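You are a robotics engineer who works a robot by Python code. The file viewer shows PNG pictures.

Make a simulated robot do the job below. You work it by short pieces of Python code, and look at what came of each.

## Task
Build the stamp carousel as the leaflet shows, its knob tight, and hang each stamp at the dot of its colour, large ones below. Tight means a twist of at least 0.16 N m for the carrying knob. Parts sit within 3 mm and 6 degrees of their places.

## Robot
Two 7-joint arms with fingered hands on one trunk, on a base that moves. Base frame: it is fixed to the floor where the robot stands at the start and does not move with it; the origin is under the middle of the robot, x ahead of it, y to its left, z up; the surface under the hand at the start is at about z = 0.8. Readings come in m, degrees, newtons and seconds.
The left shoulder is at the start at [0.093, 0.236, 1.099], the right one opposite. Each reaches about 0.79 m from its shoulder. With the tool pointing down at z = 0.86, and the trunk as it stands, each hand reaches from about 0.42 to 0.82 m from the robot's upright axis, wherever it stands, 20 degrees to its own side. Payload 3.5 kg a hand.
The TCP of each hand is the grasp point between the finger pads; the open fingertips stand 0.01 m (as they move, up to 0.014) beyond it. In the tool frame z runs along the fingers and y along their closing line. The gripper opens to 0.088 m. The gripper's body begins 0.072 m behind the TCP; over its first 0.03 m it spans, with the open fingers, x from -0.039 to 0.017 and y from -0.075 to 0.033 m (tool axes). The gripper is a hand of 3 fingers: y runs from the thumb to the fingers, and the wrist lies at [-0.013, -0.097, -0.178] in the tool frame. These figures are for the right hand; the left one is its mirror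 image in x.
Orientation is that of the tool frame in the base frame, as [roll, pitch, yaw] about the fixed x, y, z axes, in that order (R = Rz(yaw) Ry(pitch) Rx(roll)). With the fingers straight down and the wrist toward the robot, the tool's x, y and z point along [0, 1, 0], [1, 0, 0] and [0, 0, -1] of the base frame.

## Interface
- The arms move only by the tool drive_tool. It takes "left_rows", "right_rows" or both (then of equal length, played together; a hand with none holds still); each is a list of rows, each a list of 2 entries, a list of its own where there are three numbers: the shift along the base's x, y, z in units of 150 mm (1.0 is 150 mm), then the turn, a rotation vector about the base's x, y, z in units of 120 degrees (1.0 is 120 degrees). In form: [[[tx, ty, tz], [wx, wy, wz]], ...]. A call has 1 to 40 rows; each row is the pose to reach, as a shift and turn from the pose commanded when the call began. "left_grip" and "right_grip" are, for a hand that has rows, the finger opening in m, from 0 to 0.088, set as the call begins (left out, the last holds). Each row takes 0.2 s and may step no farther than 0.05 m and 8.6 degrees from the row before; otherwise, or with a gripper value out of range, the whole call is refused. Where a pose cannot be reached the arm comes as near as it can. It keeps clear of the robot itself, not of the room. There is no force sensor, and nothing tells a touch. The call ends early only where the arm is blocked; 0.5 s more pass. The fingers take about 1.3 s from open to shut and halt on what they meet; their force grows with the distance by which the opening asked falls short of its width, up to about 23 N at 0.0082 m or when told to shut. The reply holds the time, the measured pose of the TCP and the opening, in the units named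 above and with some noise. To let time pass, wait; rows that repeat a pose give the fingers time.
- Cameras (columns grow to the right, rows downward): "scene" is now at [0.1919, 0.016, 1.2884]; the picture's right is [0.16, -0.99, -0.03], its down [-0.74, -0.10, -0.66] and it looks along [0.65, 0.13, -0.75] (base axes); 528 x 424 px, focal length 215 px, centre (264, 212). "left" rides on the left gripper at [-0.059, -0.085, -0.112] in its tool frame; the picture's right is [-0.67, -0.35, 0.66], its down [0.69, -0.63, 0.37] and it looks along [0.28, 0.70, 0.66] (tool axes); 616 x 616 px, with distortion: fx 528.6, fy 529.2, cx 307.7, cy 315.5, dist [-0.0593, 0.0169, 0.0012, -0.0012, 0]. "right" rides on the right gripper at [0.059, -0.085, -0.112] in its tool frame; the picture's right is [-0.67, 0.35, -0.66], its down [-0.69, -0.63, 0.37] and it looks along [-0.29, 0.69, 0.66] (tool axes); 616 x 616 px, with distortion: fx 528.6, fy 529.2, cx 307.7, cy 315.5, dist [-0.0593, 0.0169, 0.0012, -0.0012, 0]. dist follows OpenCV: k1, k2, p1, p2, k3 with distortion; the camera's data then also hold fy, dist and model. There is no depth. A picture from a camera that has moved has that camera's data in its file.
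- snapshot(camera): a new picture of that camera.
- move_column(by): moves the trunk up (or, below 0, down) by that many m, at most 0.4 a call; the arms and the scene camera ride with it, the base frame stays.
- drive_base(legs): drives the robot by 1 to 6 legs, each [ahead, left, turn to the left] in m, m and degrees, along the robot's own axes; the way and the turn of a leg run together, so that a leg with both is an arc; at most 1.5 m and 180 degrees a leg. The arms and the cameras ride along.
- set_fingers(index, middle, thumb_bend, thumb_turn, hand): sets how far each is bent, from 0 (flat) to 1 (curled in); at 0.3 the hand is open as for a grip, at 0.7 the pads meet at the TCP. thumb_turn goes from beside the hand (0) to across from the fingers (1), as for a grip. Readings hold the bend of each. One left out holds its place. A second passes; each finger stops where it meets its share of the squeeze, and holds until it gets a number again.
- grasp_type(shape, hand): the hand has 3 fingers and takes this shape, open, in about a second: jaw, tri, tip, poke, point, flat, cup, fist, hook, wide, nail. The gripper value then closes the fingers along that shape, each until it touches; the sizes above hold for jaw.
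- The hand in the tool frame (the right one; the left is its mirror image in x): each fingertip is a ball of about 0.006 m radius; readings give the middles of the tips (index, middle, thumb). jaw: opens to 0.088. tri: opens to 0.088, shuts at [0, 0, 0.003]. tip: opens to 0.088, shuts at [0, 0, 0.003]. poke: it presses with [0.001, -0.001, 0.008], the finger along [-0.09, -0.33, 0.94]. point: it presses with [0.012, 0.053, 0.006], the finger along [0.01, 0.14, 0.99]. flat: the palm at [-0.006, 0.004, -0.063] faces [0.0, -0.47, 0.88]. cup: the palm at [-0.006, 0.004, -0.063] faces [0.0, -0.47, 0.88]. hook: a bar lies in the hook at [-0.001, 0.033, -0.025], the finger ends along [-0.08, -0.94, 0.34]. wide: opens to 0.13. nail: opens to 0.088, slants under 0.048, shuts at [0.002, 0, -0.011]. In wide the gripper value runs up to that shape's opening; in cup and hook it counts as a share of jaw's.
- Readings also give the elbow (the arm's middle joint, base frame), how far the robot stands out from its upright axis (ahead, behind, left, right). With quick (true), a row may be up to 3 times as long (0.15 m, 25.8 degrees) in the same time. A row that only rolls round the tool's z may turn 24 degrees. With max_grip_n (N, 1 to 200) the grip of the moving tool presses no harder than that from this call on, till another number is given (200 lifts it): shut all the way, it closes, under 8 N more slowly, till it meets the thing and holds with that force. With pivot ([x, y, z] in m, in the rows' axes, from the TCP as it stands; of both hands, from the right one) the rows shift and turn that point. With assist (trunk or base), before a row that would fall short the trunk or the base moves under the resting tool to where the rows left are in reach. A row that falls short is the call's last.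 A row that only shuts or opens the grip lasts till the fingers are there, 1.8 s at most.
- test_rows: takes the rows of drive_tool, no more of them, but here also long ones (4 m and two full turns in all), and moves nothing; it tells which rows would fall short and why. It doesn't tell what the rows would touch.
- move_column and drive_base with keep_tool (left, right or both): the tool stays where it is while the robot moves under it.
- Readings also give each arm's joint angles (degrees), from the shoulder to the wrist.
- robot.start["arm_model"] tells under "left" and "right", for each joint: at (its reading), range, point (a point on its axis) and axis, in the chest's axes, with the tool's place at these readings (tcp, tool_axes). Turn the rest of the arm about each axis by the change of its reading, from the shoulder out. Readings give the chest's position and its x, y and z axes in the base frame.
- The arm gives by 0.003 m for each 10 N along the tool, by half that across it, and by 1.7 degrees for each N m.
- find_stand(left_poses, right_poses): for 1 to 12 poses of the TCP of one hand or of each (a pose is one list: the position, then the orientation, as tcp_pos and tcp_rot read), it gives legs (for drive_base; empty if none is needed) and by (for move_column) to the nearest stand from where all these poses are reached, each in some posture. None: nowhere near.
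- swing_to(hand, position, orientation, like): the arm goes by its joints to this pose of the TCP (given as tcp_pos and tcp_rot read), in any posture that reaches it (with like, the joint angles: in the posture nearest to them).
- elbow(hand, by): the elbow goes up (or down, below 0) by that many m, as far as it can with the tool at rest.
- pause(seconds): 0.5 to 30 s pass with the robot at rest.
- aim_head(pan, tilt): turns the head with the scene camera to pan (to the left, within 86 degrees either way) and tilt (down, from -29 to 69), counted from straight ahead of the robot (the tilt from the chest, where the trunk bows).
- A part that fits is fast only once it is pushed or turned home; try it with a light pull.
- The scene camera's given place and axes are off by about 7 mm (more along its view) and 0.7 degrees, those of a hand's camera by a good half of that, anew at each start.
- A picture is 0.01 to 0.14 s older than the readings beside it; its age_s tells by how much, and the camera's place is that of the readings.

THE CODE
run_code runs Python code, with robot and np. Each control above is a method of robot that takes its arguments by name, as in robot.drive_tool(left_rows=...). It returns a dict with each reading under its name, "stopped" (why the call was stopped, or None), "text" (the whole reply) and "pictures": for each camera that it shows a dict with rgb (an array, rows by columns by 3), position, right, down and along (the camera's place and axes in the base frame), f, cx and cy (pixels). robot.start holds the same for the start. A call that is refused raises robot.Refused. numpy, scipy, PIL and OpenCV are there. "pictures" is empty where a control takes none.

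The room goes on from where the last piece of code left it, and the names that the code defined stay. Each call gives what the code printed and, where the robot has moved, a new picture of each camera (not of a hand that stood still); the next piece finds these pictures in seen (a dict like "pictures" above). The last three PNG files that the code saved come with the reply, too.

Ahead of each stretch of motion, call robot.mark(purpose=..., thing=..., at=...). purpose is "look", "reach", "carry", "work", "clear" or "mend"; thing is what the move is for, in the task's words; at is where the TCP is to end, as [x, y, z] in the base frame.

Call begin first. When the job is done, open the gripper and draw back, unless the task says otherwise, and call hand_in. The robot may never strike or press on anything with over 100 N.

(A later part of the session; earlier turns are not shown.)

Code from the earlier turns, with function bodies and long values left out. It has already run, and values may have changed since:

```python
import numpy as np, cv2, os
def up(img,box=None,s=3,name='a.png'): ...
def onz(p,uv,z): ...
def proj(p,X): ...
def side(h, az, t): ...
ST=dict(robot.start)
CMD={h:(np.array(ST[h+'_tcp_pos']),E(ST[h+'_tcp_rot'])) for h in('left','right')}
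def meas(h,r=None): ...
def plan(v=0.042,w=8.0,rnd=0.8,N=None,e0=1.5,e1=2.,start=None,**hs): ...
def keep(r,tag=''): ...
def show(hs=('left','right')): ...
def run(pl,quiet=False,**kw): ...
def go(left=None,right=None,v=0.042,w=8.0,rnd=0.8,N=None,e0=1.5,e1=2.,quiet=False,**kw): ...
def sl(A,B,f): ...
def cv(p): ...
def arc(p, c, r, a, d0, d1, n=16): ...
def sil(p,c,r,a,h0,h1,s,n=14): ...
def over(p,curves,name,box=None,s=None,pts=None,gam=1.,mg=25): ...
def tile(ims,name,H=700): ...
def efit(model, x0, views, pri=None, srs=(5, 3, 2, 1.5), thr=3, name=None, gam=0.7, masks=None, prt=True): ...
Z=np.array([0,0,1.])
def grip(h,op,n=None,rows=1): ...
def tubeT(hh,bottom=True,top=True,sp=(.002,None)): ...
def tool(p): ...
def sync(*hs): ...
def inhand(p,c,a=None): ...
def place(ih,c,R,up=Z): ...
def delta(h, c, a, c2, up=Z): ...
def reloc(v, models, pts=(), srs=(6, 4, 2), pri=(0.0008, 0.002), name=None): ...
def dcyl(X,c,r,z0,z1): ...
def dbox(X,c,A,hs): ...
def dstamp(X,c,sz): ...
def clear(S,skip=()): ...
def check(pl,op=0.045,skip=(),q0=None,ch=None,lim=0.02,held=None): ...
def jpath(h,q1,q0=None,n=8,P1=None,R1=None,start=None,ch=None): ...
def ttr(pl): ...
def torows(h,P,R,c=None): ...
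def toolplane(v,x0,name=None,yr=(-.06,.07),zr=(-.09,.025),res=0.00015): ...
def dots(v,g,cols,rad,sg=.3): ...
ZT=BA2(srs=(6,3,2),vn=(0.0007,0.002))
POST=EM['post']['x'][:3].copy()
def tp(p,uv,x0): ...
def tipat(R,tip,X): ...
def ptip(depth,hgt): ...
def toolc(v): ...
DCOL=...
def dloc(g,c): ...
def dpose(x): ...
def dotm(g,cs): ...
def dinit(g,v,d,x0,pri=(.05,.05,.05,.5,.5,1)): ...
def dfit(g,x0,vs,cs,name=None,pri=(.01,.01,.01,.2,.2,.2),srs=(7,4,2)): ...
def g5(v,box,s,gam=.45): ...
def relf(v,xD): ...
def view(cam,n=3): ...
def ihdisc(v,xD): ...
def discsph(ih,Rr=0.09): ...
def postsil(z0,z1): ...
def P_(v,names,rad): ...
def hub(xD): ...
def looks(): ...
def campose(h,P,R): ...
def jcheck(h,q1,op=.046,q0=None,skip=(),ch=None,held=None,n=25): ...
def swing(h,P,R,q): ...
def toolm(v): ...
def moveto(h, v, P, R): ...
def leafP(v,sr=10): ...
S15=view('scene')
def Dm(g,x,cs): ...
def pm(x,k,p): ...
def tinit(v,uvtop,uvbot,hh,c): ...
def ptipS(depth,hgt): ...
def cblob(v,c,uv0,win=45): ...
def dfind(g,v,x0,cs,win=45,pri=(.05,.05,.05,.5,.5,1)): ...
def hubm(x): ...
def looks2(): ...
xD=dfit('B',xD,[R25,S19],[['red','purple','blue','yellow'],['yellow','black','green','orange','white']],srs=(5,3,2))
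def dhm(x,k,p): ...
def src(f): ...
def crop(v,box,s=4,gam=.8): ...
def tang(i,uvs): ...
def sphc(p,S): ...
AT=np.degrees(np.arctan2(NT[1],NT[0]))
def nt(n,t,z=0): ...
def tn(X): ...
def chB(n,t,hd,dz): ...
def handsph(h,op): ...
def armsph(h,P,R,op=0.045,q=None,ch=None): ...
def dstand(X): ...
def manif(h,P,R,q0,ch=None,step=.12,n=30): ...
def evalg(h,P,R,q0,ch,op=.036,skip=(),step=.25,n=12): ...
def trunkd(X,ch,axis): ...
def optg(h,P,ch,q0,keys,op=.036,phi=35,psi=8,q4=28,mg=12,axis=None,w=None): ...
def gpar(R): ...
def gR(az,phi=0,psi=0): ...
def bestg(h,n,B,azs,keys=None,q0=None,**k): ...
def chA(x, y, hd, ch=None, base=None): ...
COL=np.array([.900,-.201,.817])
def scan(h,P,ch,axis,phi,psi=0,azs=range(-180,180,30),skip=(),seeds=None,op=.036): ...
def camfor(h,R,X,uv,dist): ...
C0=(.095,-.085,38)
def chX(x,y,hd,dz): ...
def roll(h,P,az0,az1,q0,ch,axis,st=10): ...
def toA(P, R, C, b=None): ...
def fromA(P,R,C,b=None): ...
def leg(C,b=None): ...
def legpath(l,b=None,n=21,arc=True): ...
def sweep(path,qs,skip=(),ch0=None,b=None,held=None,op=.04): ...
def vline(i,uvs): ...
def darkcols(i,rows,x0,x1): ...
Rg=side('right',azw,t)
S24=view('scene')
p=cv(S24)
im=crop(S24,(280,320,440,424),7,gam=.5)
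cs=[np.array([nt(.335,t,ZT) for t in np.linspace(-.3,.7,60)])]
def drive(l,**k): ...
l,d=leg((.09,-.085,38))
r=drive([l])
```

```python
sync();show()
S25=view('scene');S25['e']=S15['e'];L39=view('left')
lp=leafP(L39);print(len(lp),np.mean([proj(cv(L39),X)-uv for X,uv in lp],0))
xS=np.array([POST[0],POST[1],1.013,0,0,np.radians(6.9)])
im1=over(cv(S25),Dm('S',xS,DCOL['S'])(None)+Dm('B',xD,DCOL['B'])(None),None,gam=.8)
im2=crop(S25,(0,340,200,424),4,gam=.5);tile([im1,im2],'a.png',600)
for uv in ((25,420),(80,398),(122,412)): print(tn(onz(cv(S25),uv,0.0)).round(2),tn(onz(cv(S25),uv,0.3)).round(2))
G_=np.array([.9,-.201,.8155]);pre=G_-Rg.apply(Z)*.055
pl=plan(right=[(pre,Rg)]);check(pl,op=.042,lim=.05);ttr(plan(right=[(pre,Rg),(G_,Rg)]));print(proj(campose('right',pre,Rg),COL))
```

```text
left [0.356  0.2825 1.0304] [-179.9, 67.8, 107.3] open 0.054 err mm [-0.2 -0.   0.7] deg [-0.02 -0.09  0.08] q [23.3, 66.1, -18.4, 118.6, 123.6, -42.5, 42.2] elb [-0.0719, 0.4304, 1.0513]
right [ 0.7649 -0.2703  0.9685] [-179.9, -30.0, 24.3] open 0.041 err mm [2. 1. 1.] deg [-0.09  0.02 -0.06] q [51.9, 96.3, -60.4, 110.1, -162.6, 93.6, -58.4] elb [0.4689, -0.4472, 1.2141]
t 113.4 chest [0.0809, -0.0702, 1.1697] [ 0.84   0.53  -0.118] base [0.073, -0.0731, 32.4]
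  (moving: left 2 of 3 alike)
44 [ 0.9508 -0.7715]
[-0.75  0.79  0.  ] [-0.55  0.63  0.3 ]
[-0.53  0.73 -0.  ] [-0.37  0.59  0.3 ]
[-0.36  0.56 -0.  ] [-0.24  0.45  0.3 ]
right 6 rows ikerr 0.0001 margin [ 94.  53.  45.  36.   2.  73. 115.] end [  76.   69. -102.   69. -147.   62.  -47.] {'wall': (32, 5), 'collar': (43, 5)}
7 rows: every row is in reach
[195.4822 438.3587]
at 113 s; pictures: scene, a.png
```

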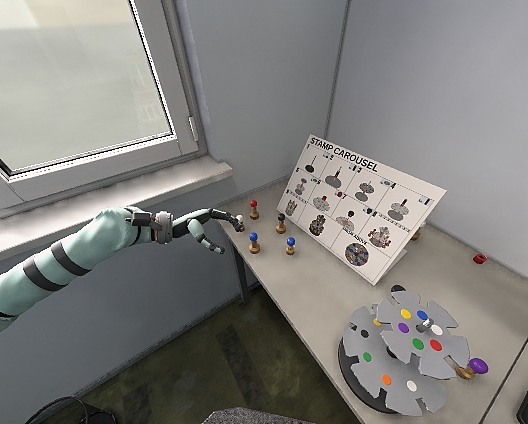

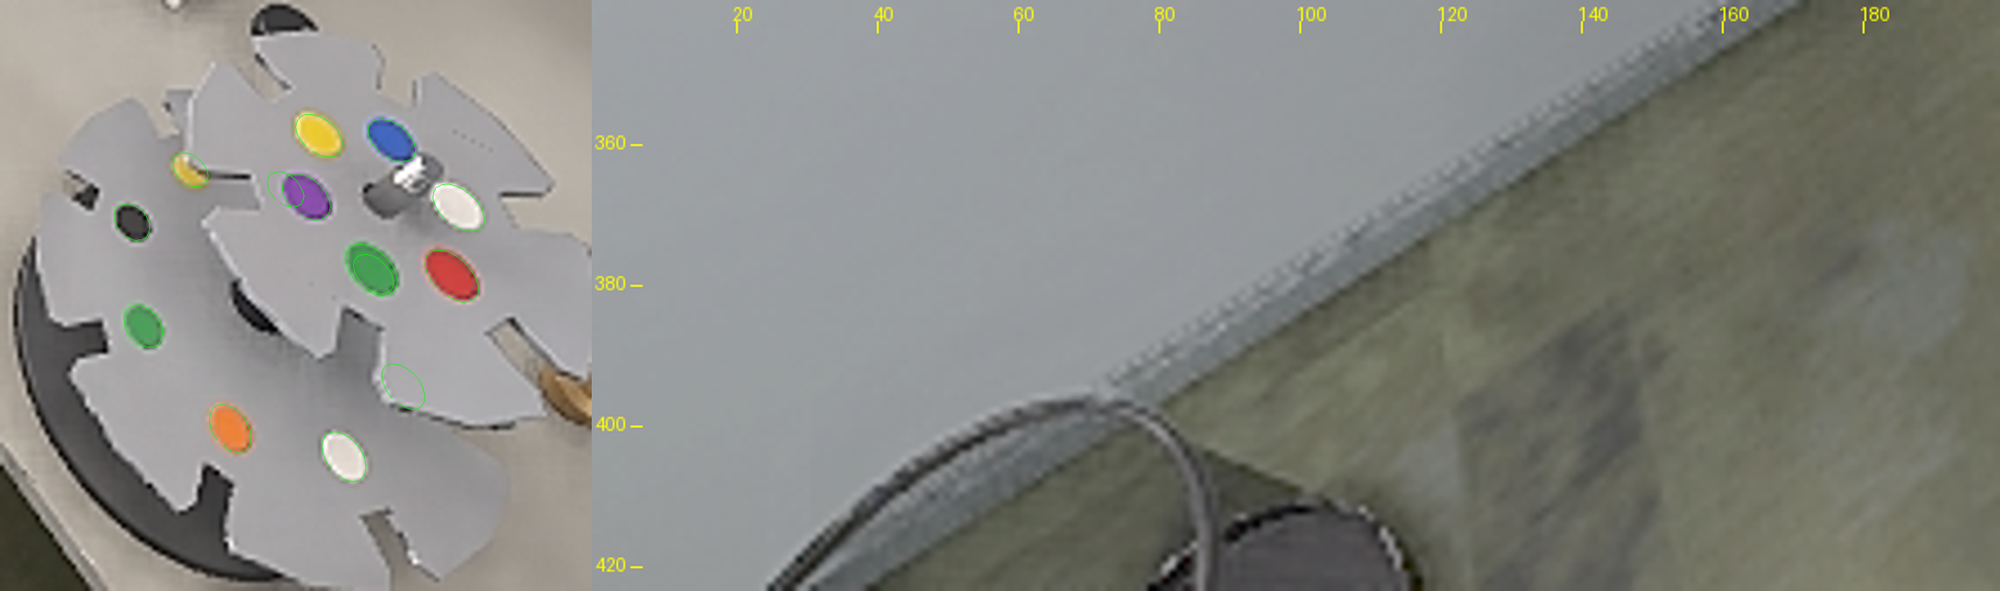

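```python
CMD['right']=((CMD['right'][0]+meas('right')[0])/2,CMD['right'][1])
robot.mark(purpose='reach',thing='red collar',at=[.9,-.201,.8155])
go(right=[(pre,Rg)])
R30=view('right')
xC=efit(tubeT(.019),[*COL,0,0],[cv(R30)],pri=[.005,.005,.001,.002,.002],srs=(14,9,5,3,2),name='a.png')
```

```text
6 rows
right [ 0.8765 -0.2143  0.8639] [179.9, -29.7, 29.9] open 0.041 err mm [0.3 0.5 0.8] deg [-0.22  0.22 -0.15] q [62.6, 69.8, -76.4, 69.8, -158.6, 71.0, -59.3] elb [0.5372, -0.3465, 1.1345]
t 115.5 chest [0.0806, -0.0695, 1.167] [ 0.839  0.53  -0.121] base [0.073, -0.0731, 32.4]
  (moving: right 2 of 3 alike)
fit [ 0.8951 -0.1999  0.8178  0.0006 -0.0007] sd [0.2  0.15 0.49 2.19 2.28] n 90 med 0.23 inl 0.89
at 116 s; pictures: scene, right, a.png
```

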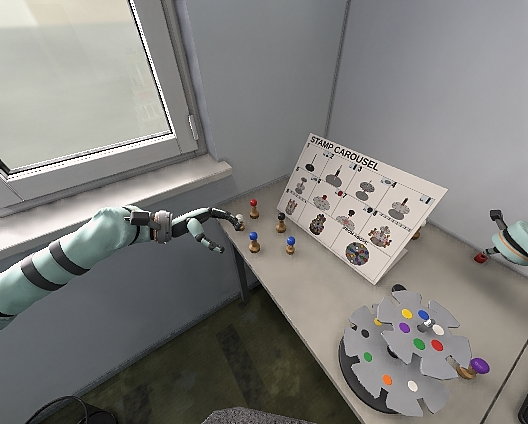

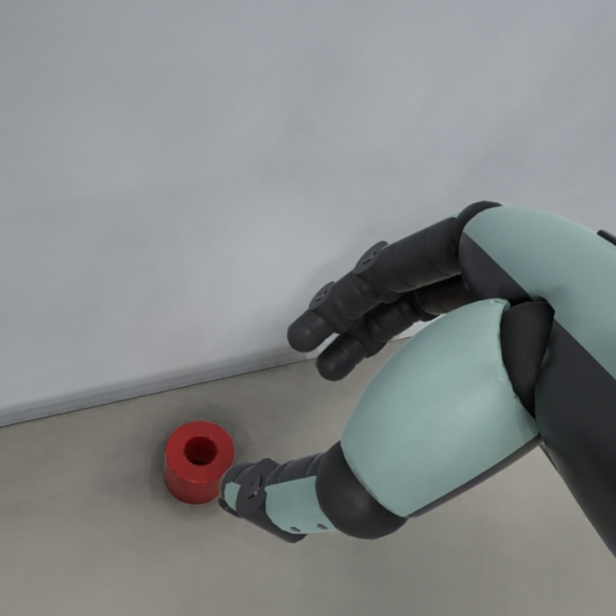

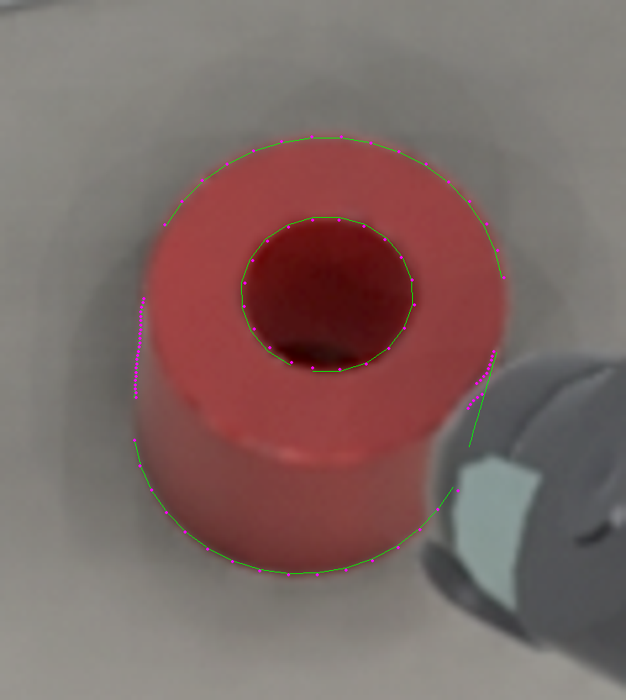

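```python
def corr(h,v):
    # offset between the commanded pose and the pose the picture was taken from
    return CMD[h][0]-toolc(v)[0]
print(corr('right',R30)*1e3)
G_=np.array([xC[0],xC[1],.8123])-Rg.apply([-.0015,0,.003])+corr('right',R30)*[1,1,.5]
robot.mark(purpose='reach',thing='red collar',at=[float(a) for a in G_])
go(right=[(G_-Rg.apply(Z)*.02,Rg),(G_,Rg,.5)],v=.025)
grip('right',0.0,11)
R31=view('right');up(R31['rgb'],(150,250,450,550),3)
```

```text
[-0.0996 -0.0626 -0.4568]
5 rows
right [ 0.8963 -0.1985  0.8149] [179.9, -29.7, 29.9] open 0.041 err mm [ 1.4  1.6 -0.5] deg [-0.22  0.22 -0.15] q [65.4, 59.1, -86.0, 52.9, -151.8, 60.3, -55.1] elb [0.5413, -0.2941, 1.1045]
t 116.9 chest [0.0806, -0.0692, 1.1672] [ 0.839  0.53  -0.121] base [0.073, -0.0731, 32.4]
t 118.4 opening 0.0144 [[0.0044, 0.0098, 0.0034], [-0.009, 0.0116, 0.0033], [-0.0005, -0.0166, 0.0021]] None
at 118 s; pictures: scene, right, a.png
```

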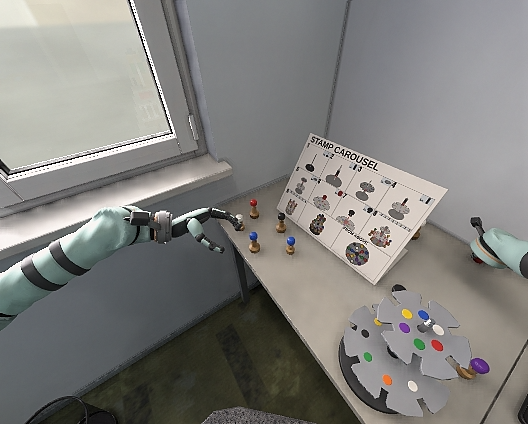

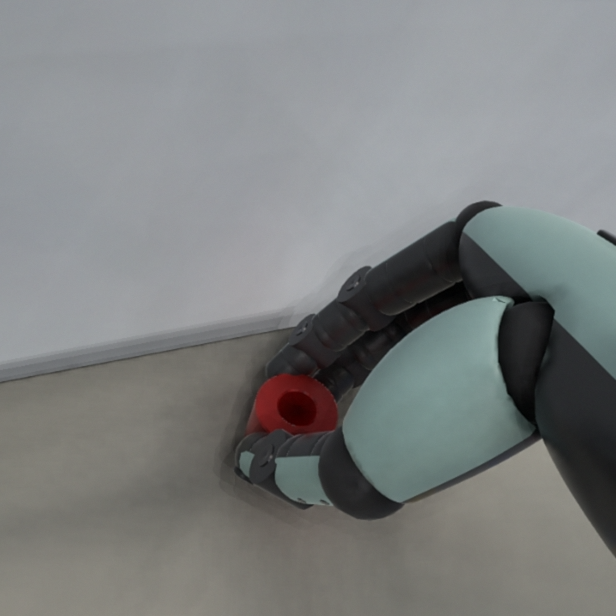

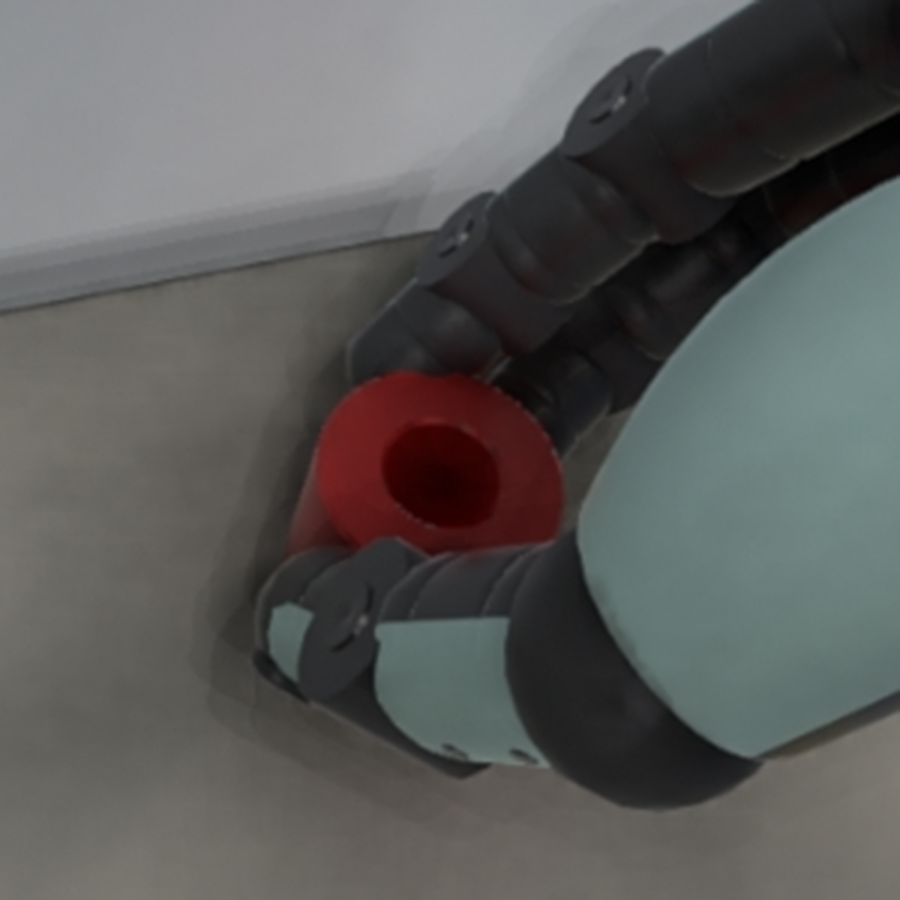

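```python
def colm(x,k,p):
    c=np.array(x[:3]);a=np.array([x[3],x[4],1.]);a/=np.linalg.norm(a)
    return [arc(p,c-.0003*a,.0118,a,50,310,36),arc(p,c-.0003*a,.0057,a,0,345,24),sil(p,c,.012,a,-.017,-.003,1,12),sil(p,c,.012,a,-.017,-.003,-1,12)]
x=efit(colm,[*xC[:3],0,0],[cv(R31)],pri=[.004,.004,.002,.1,.1],srs=(12,8,5,3,2),name='a.png')
IHC=inhand(cv(R31)|{'cam':'right'} if False else R31,x[:3],[x[3],x[4],1]);print(IHC,np.degrees(x[3:]))
p0=CMD['right'][0]
robot.mark(purpose='carry',thing='red collar',at=[POST[0],POST[1],1.025])
pl=plan(right=[(p0+[-.004,0,.03],Rg,.6),((.72,-.27,1.0),side('right',45,60))]);check(pl,op=.02,skip=('collar','table'),lim=.04)
run(pl)
R32=view('right');t,R=tool(R32);c=t+R.apply(IHC[0]);a=R.apply(IHC[1])
x=efit(colm,[*c,a[0]/a[2],a[1]/a[2]],[cv(R32)],pri=[.004,.004,.002,.1,.1],srs=(12,8,5,3,2),name='b.png');IHC2=inhand(R32,x[:3],[x[3],x[4],1]);print(IHC2,np.degrees(x[3:]),ST['right_fingertips'])
```

```text
fit [ 0.8933 -0.1982  0.8172 -0.0125  0.0012] sd [ 0.15  0.22  0.37  8.75 10.81] n 82 med 0.52 inl 0.60
(array([-0.0004, -0.0023, -0.0028]), array([ 0.4881, -0.0055, -0.8728])) [-0.7184  0.0671]
right 9 rows ikerr 0.0002 margin [ 86.  34.  40.  20.   7.  94. 113.] end [  72.  113.  -85.  124. -154.   69.  -59.] {'wall': (27, 0)}
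9 rows
right [ 0.7212 -0.2694  0.9992] [179.8, -30.1, 45.2] open 0.0125 err mm [ 1.2  0.6 -0.8] deg [-0.05 -0.19  0.1 ] q [71.4, 113.1, -84.0, 123.8, -154.3, 68.2, -58.9] elb [0.4143, -0.4775, 1.2684]
t 120.7 chest [0.0793, -0.071, 1.1673] [ 0.839  0.53  -0.12 ] base [0.073, -0.0731, 32.4]
  (moving: right 2 of 3 alike)
fit [ 0.7156 -0.2709  1.0018 -0.0618 -0.0467] sd [ 0.27  0.23  0.48 12.18  9.83] n 66 med 0.42 inl 0.71
(array([-0.0016, -0.0028, -0.0041]), array([ 0.4334, -0.0085, -0.9012])) [-3.5386 -2.6748] [[0.0054, 0.0081, 0.0037], [-0.0113, 0.012, 0.0031], [0.0002, -0.0169, 0.003]]
at 121 s; pictures: scene, right, a.png, b.png
```

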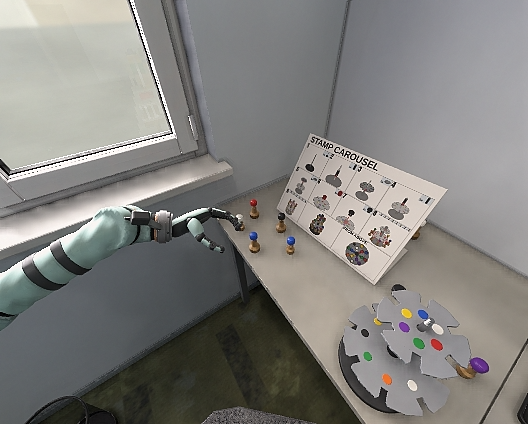

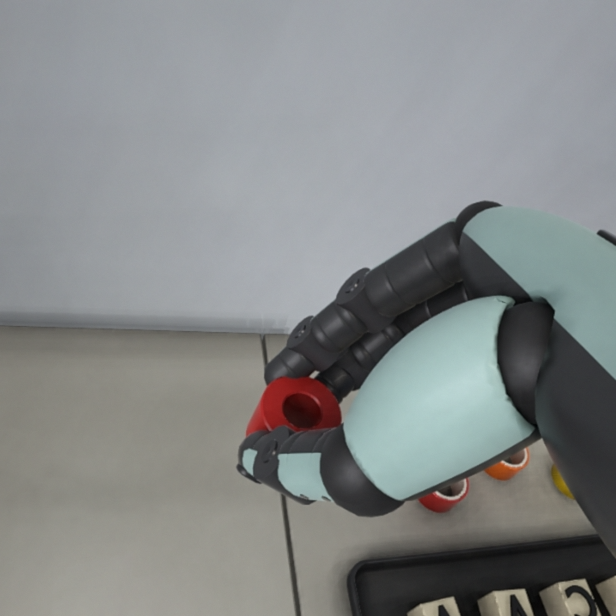

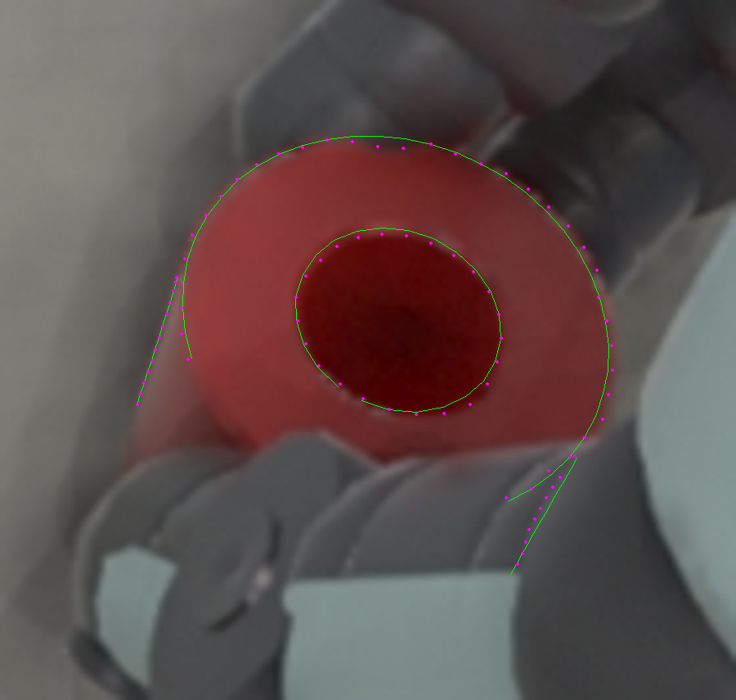

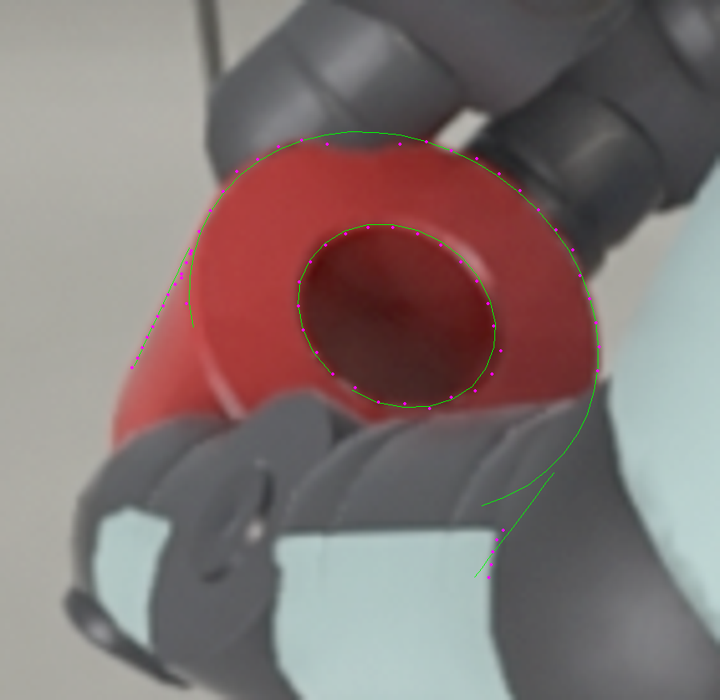

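```python
A2=(-.025,.01,8)
l,d=leg(A2);print(l);sweep(legpath(l),{'left':ST['left_joint angles'],'right':ST['right_joint angles']},skip=('collar',))
robot.mark(purpose='carry',thing='red collar',at=[POST[0],POST[1],1.025])
r=drive([l])
R33=view('right');t,R=tool(R33);c=t+R.apply(IHC2[0]);a=R.apply(IHC2[1])
def colm(x,k,p):
    c=np.array(x[:3]);a=np.array([x[3],x[4],1.]);a/=np.linalg.norm(a)
    return [arc(p,c-.0003*a,.0118,a,90,310,36),arc(p,c-.0003*a,.0056,a,0,345,24),sil(p,c,.012,a,-.017,-.003,1,12),sil(p,c,.012,a,-.017,-.003,-1,12)][:4]
x=efit(colm,[*c,a[0]/a[2],a[1]/a[2]],[cv(R33)],pri=[.004,.004,.002,.1,.1],srs=(12,8,5,3,2),name='b.png');IHC3=inhand(R33,x[:3],[x[3],x[4],1]);print(IHC3,np.degrees(x[3:]),ST['right_fingertips'])
```

```text
[-0.06375874051025586, 0.11267751805141409, -24.4]
{'edge': (50, 0), 'carousel': (56, 0)}
base [-0.0246, 0.0086, 8.2] n,t [-0.026  0.002] hd rel 22.6
left [0.3774 0.2213 1.0296] [-179.7, 67.9, 83.4] open 0.054 err mm [-2.1  4.4 -0.1] deg [-0.15  0.01  0.19] q [23.5, 66.4, -18.3, 118.7, 123.6, -42.5, 42.5] elb [0.044, 0.5324, 1.0499]
right [ 0.4877 -0.4298  0.9997] [179.7, -30.0, 21.3] open 0.0124 err mm [ 2.9  6.4 -0.3] deg [-0.24 -0.09  0.35] q [71.4, 113.1, -84.0, 123.7, -154.2, 68.2, -59.0] elb [0.1237, -0.4974, 1.2645]
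t 123.0 chest [-0.0197, 0.0113, 1.1669] [ 0.982  0.145 -0.12 ] base [-0.0246, 0.0086, 8.2]
  (moving: right 1 of 3 alike)
fit [ 0.4811 -0.429   1.0035 -0.098   0.0129] sd [ 0.2   0.42  0.64 12.31 19.27] n 69 med 0.26 inl 0.74
(array([-0.0011, -0.0037, -0.005 ]), array([ 0.4229, -0.044 , -0.9051])) [-5.6156  0.738 ] [[0.0054, 0.0081, 0.0037], [-0.0113, 0.012, 0.0031], [0.0002, -0.0169, 0.003]]
at 123 s; pictures: scene, right, left, b.png
```

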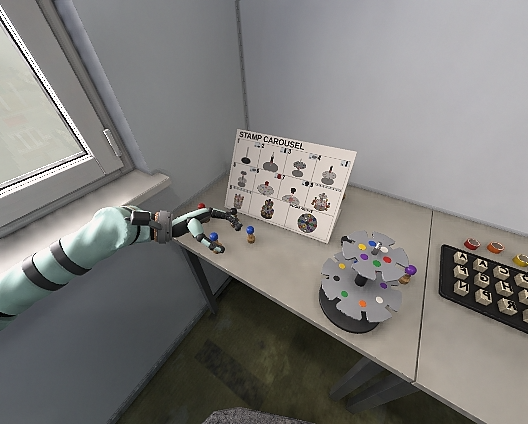

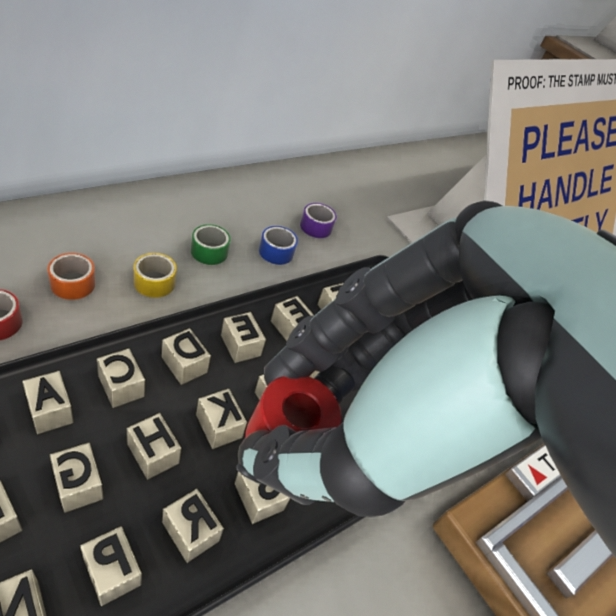

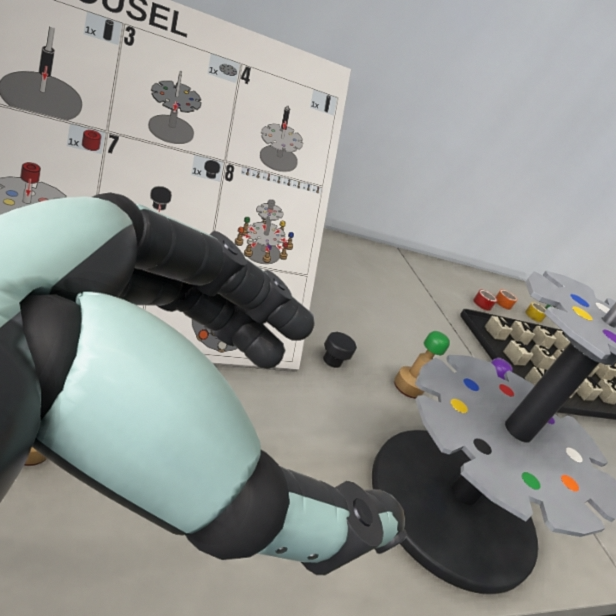

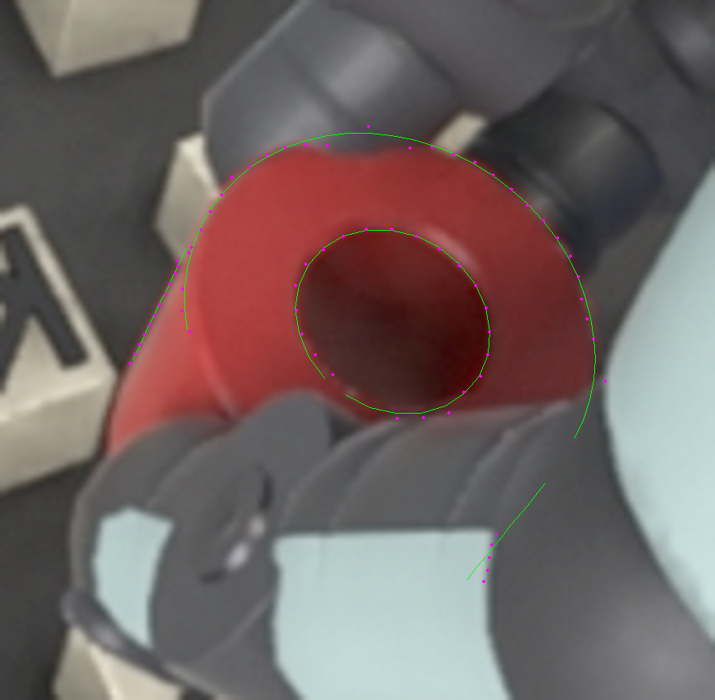

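```python
def sync2(*hs):
    for h in hs or CMD:
        t,R=tool(robot.snapshot(camera=h)['pictures'][h]|{'cam':h});p,R2=meas(h);CMD[h]=((t+p)/2,sl(R,R2,.5))
sync2()
IHC=((IHC2[0]+IHC3[0])/2,(IHC2[1]+IHC3[1])/np.linalg.norm(IHC2[1]+IHC3[1]))
tgR=place(IHC,POST+[0,0,.019+.008],side('right',55,60))
Rl=side('left',-108,14);Pl=camfor('left',Rl,POST,(490,330),.25);print(Pl,tgR[0])
pl=plan(right=[((.46,-.2,1.075),sl(CMD['right'][1],tgR[1],.6)),tgR],left=[(Pl,Rl)]);check(pl,op={'left':.054,'right':.02},skip=('collar',),lim=.04);ttr(pl)
```

```text
[0.4208 0.0515 1.0325] [ 0.4342 -0.0684  1.069 ]
right 11 rows ikerr 0.0001 margin [54. 35. 51.  5.  9. 57. 96.] end [ 116.   69.  -96.  137. -146.   98.  -61.] {'post': (16, 10)}
left 11 rows ikerr 0.0000 margin [ 90.  54. 120.  26.  43. 109. 116.] end [ 40.  31. -27. 105. 106. -55.  56.] {}
11 rows: every row is in reach
at 123 s; pictures: scene
```

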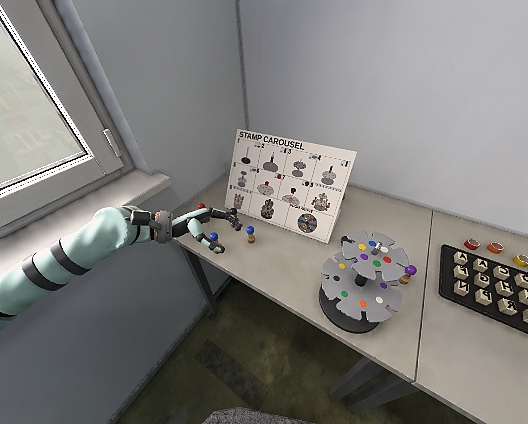

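```python
tgR=place(IHC,POST+[0,0,.019+.008],side('right',80,60))
pl=plan(right=[((.47,-.19,1.078),sl(CMD['right'][1],tgR[1],.65)),tgR],left=[(Pl,Rl)]);check(pl,op={'left':.054,'right':.02},skip=('collar',),lim=.04)
if ttr(pl):
    run(pl)
    L40,R34,S26=view('left'),view('right'),view('scene')
    tile([crop(L40,(400,220,600,420),3.5),crop(R34,(180,300,420,560),3),crop(S26,(340,190,420,270),8)],'a.png')
```

```text
right 11 rows ikerr 0.0000 margin [77. 35. 68.  7. 10. 78. 82.] end [  93.   79.  -73.  137. -142.   82.  -88.] {'post': (16, 10)}
left 11 rows ikerr 0.0000 margin [ 90.  54. 120.  26.  43. 109. 116.] end [ 40.  31. -27. 105. 106. -55.  56.] {}
11 rows: every row is in reach
11 rows
right [ 0.4331 -0.0666  1.0699] [-178.3, -25.3, 79.1] open 0.0128 err mm [-0.4 -0.   0.9] deg [-0.05  0.04 -0.11] q [90.4, 79.0, -69.7, 138.3, -143.1, 84.7, -89.2] elb [0.2815, -0.4229, 1.2472]
left [0.4222 0.0514 1.0306] [179.3, 75.9, 71.2] open 0.054 err mm [ 1.4 -0.1 -1.9] deg [ 0.04 -0.19 -0.12] q [46.1, 41.7, -39.3, 106.8, 110.9, -39.7, 50.3] elb [0.1714, 0.4379, 1.0046]
t 125.6 chest [-0.0181, 0.012, 1.1677] [ 0.982  0.145 -0.12 ] base [-0.0245, 0.0086, 8.2]
  (moving: left 2 of 3 alike)
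at 126 s; pictures: scene, right, left, a.png
```

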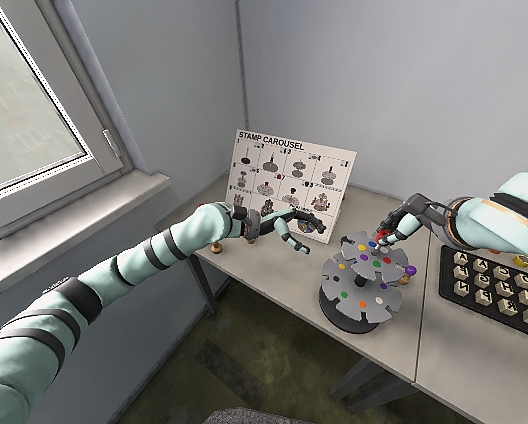

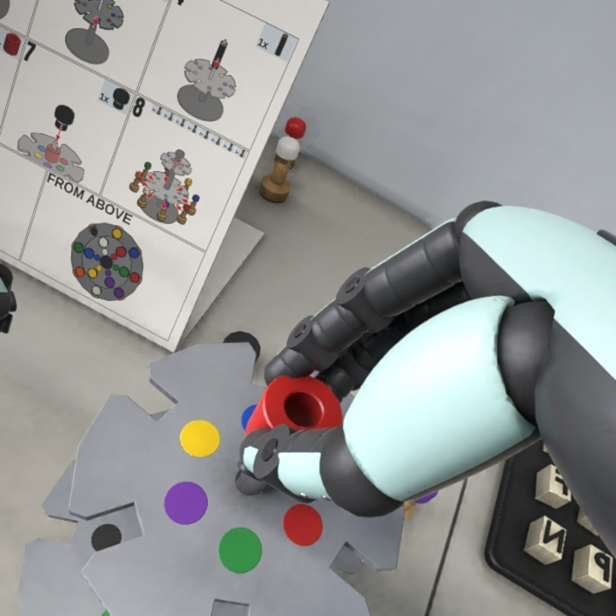

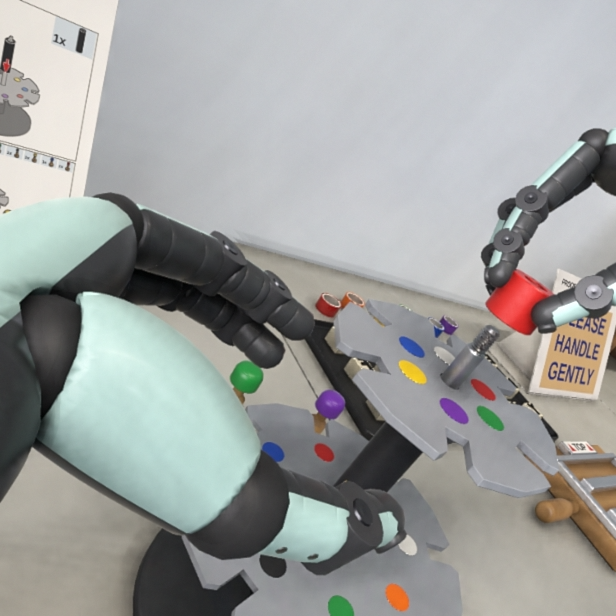

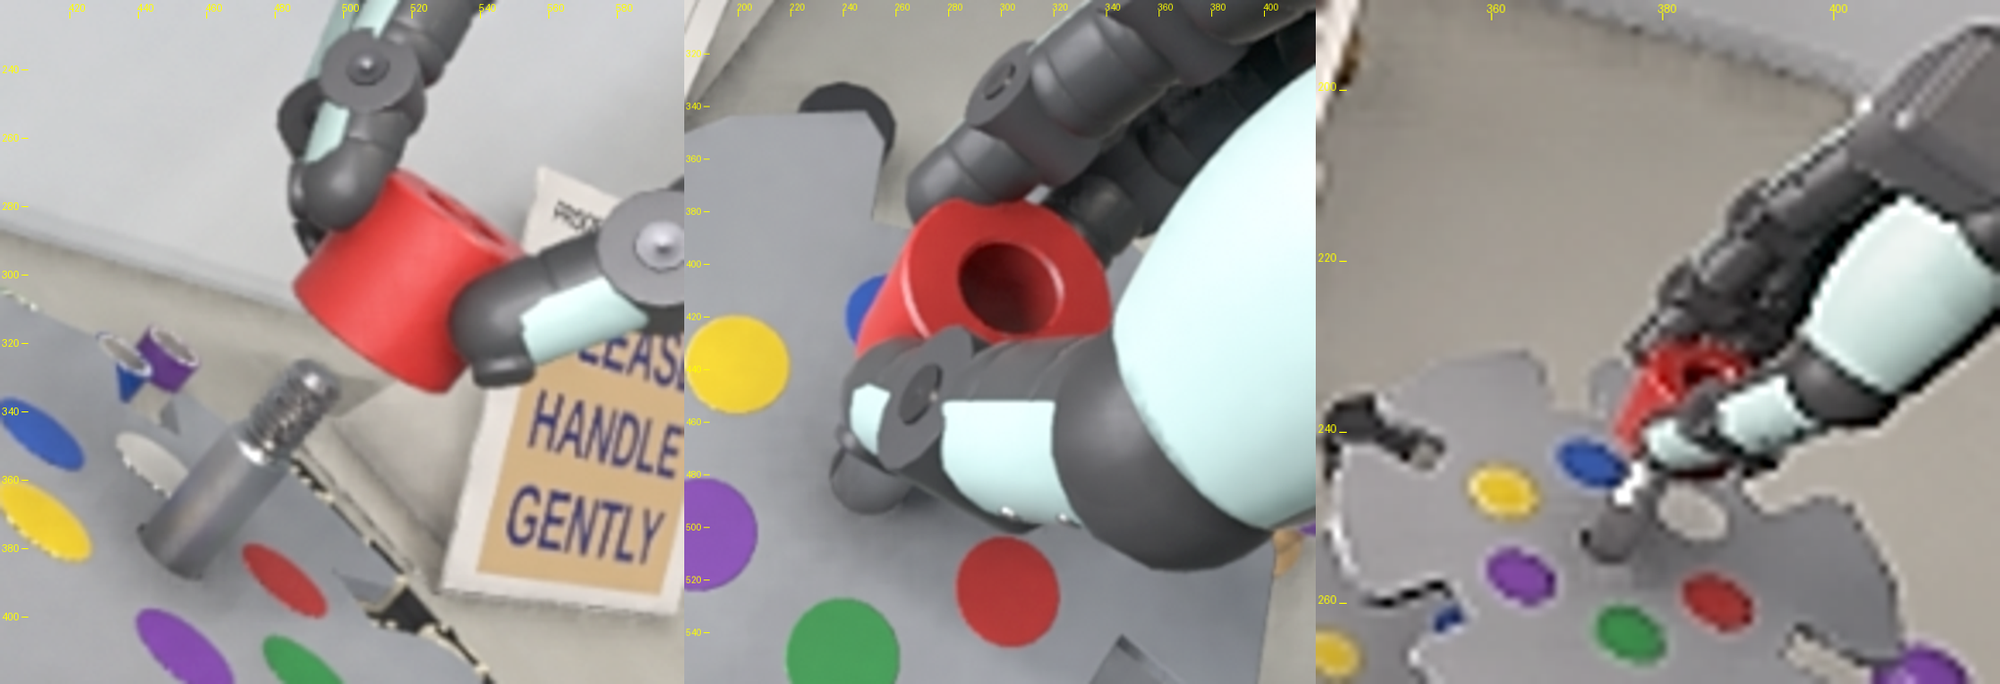

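```python
xS=np.array([POST[0],POST[1],1.013,0,0,np.radians(6.9)])
cR_=['yellow','purple','green','red'];cL_=['blue','yellow','purple','green','red']
xa=dfit('S',xS,[R34],[cR_],pri=(.002,.002,.002,.004,.004,.1));xb=dfit('S',xS,[L40],[cL_],pri=(.002,.002,.002,.004,.004,.1))
xS[5]=(xa[5]+xb[5])/2
reloc(R34,[Dm('S',xS,cR_)],pri=(.0015,.003));reloc(L40,[Dm('S',xS,cL_),postsil(1.016,1.031)],pri=(.0015,.003),name='b.png')
def colm2(x,k,p):
    c=np.array(x[:3]);a=np.array([x[3],x[4],1.]);a/=np.linalg.norm(a);h=x[5]
    if p['cam']=='right': return [arc(p,c-.0003*a,.0118,a,90,150,12),arc(p,c-.0003*a,.0118,a,190,300,20),arc(p,c-.0003*a,.0056,a,0,345,24),sil(p,c,.012,a,-.016,-.003,-1,12),sil(p,c,.012,a,-.016,-.003,1,12)]
    return [arc(p,c-.0003*a,.0118,a,130,230,20),arc(p,c-(h-.0004)*a,.0118,a,-80,80,24),sil(p,c,.012,a,-.017,-.013,-1,6),sil(p,c,.012,a,-.017,-.013,1,6),arc(p,c-.0003*a,.0056,a,0,345,16)]
t,R=toolc(R34);c=t+R.apply(IHC[0]);a=R.apply(IHC[1])
x=efit(colm2,[*c,a[0]/a[2],a[1]/a[2],.019],[cv(R34),cv(L40)],pri=[.004,.004,.002,.1,.1,.002],srs=(8,5,3,2),name='a.png')
a=np.array([x[3],x[4],1]);a/=np.linalg.norm(a);print('top',(x[:3]-POST)*1e3,'bottom',(x[:3]-a*x[5]-POST)*1e3,np.degrees(x[3:5]))
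```

```text
fit [ 0.4291 -0.0692  1.0113  0.0096  0.0001  0.1291] sd [0.1  0.04 0.25 6.06 3.57 2.18] n 80 med 0.11 inl 1.00
  disc [ 0.4291 -0.0692  1.0113] tilt [0.55 0.01] yaw 7.4
fit [ 0.4304 -0.0711  1.0129  0.0005 -0.0004  0.1265] sd [0.15 0.56 0.24 1.95 2.   3.22] n 100 med 0.13 inl 1.00
  disc [ 0.4304 -0.0711  1.0129] tilt [ 0.03 -0.03] yaw 7.3
reloc 117 [ 0.4 -1.4 -0.7] [ 0.03  0.03 -0.06] med 0.15
reloc 116 [-0.9  0.3 -1.7] [-0.01 -0.02 -0.07] med 0.13
fit [ 0.4289 -0.0713  1.0731  0.0304 -0.0354  0.0201] sd [0.06 0.05 0.06 6.09 5.21 0.1 ] n 137 med 0.39 inl 0.72
top [-0.8532 -2.2025 27.5348] bottom [-1.4637 -1.4914  7.4653] [ 1.7428 -2.03  ]
at 126 s; pictures: b.png, a.png
```

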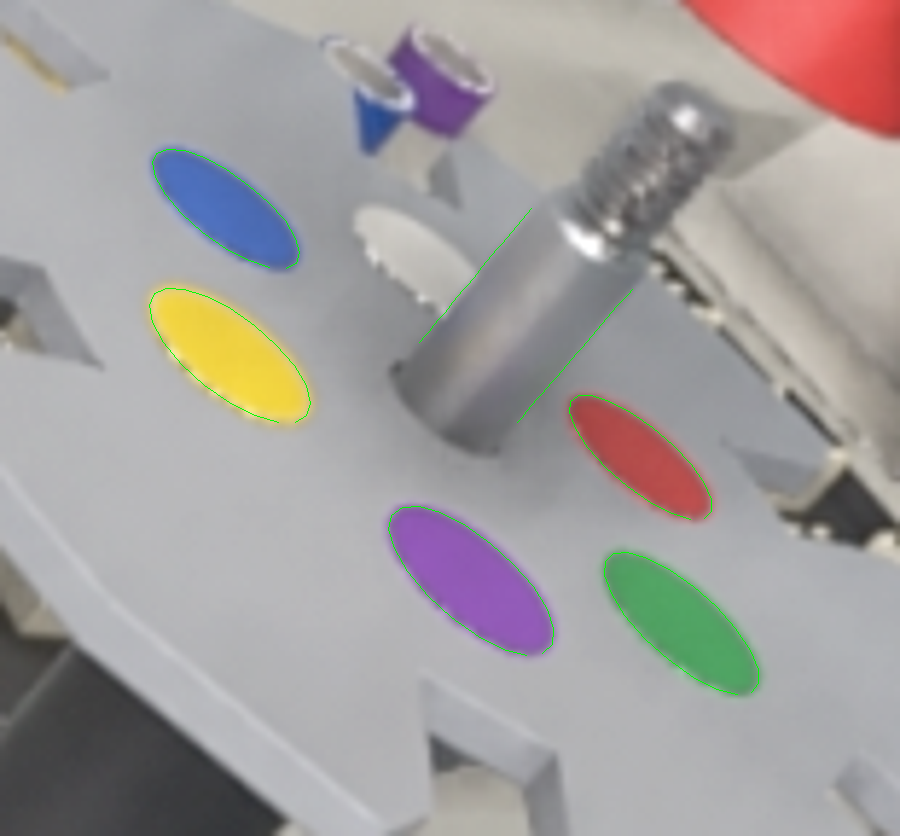

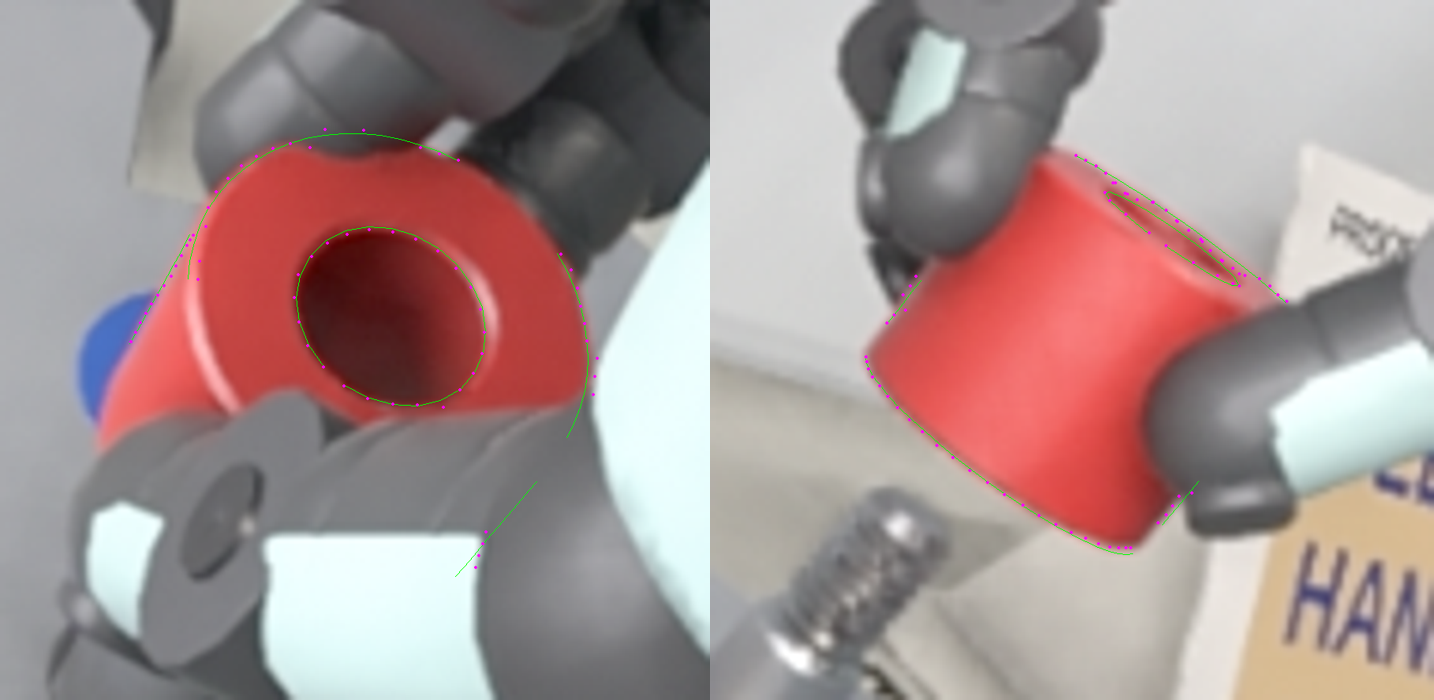

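```python
bot=x[:3]-a*.02
t1=delta('right',bot,a,POST+[0,0,.003]);t2=(t1[0]-[0,0,.012],t1[1],.6)
go(right=[t1,t2],v=.008,rnd=.3)
def colfit(x0,name='a.png'):
    Lv,Rv=view('left'),view('right');Lv['e']=L40['e'];reloc(Rv,[Dm('S',xS,['yellow','purple','green'])],pri=(.0015,.003));reloc(Lv,[Dm('S',xS,['blue','yellow','purple','green'])],pri=(.0015,.003))
    x=efit(colm2,x0,[cv(Rv),cv(Lv)],pri=[.004,.004,.002,.1,.1,.0002],srs=(8,5,3,2),name=name)
    a=np.array([x[3],x[4],1]);a/=np.linalg.norm(a);print('top',(x[:3]-POST)*1e3,'bottom',(x[:3]-a*x[5]-POST)*1e3,np.degrees(x[3:5]));return x,a
x,a=colfit([*(POST+[0,0,.011]),0,0,.02])
```

```text
5 rows
right [ 0.4346 -0.0642  1.0532] [179.7, -23.6, 79.9] open 0.0128 err mm [0.1 0.3 0.8] deg [-0.02  0.3  -0.15] q [89.7, 76.6, -72.4, 138.8, -149.3, 86.8, -88.0] elb [0.2897, -0.4142, 1.2378]
t 127.0 chest [-0.0181, 0.0119, 1.1677] [ 0.982  0.145 -0.12 ] base [-0.0245, 0.0086, 8.2]
  (moving: right 2 of 3 alike)
reloc 120 [-0.   0.  -1.2] [-0.01 -0.01 -0.02] med 0.12
reloc 119 [-0.6  0.2 -1.3] [-0.   -0.03 -0.04] med 0.12
fit [ 0.4311 -0.0688  1.0556  0.0103 -0.0129  0.02  ] sd [0.07 0.04 0.06 6.04 5.   0.1 ] n 134 med 0.28 inl 0.76
top [1.3325 0.251  9.9847] bottom [  1.1264   0.5089 -10.0088] [ 0.5907 -0.7391]
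at 127 s; pictures: scene, right, a.png
```

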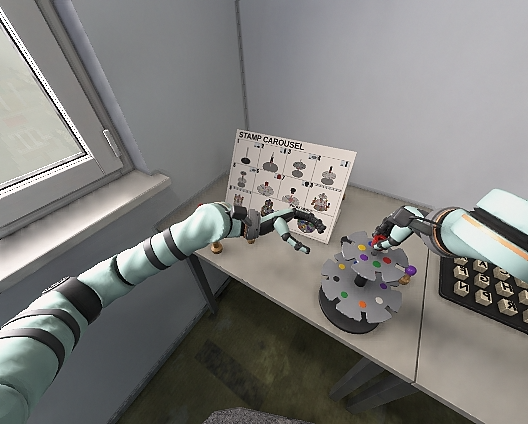

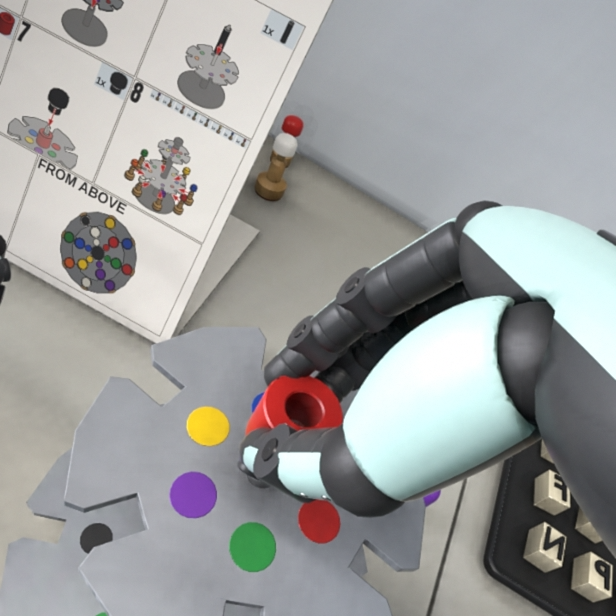

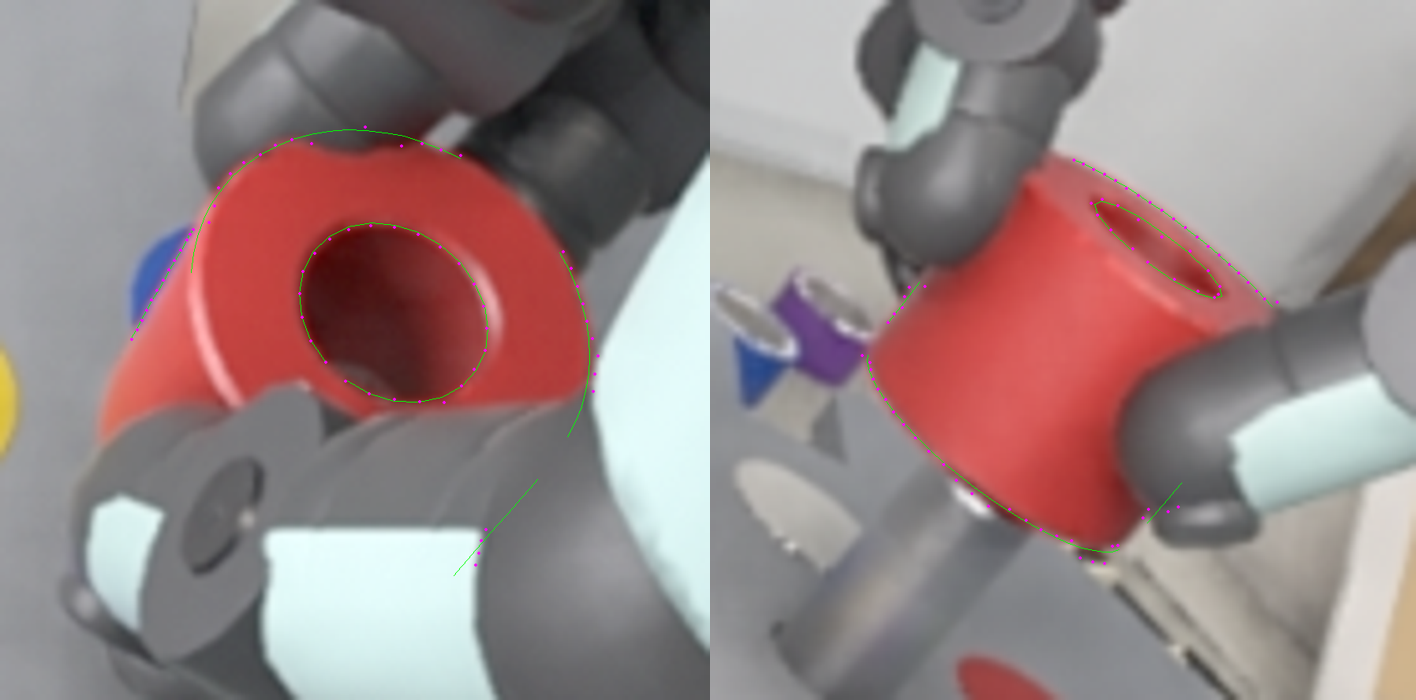

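```python
bot=x[:3]-a*.02
t1=delta('right',bot,a,POST+[0.0001,0,-.011]);t2=(t1[0]-[0,0,.0205],t1[1])
go(right=[(t1[0],t1[1],.4),t2],v=.006,rnd=.3)
x,a=colfit([*(POST+[0,0,-.0115]),0,0,.02])
```

```text
6 rows
right [ 0.4345 -0.0666  1.0302] [178.6, -23.3, 80.4] open 0.0125 err mm [ 1.2 -1.8 -0.7] deg [ 0.25 -0.05 -0.08] q [88.6, 75.4, -76.6, 139.7, -155.3, 86.2, -84.8] elb [0.2936, -0.4121, 1.233]
t 128.6 chest [-0.0182, 0.0119, 1.1681] [ 0.982  0.145 -0.12 ] base [-0.0245, 0.0086, 8.2]
  (moving: left 2 of 3 alike)
  (moving: right 1 of 3 alike)
reloc 122 [0.6 0.2 0.7] [-0.04  0.03 -0.03] med 0.18
reloc 121 [-0.6  0.3 -1.6] [-0.   -0.02 -0.04] med 0.14
fit [ 0.4304 -0.0688  1.0337  0.0192  0.0121  0.0199] sd [0.11 0.06 0.08 9.44 6.61 0.11] n 130 med 0.37 inl 0.69
top [  0.6266   0.2479 -11.9139] bottom [  0.2446   0.0066 -31.7818] [1.1017 0.6957]
at 129 s; pictures: scene, right, a.png
```

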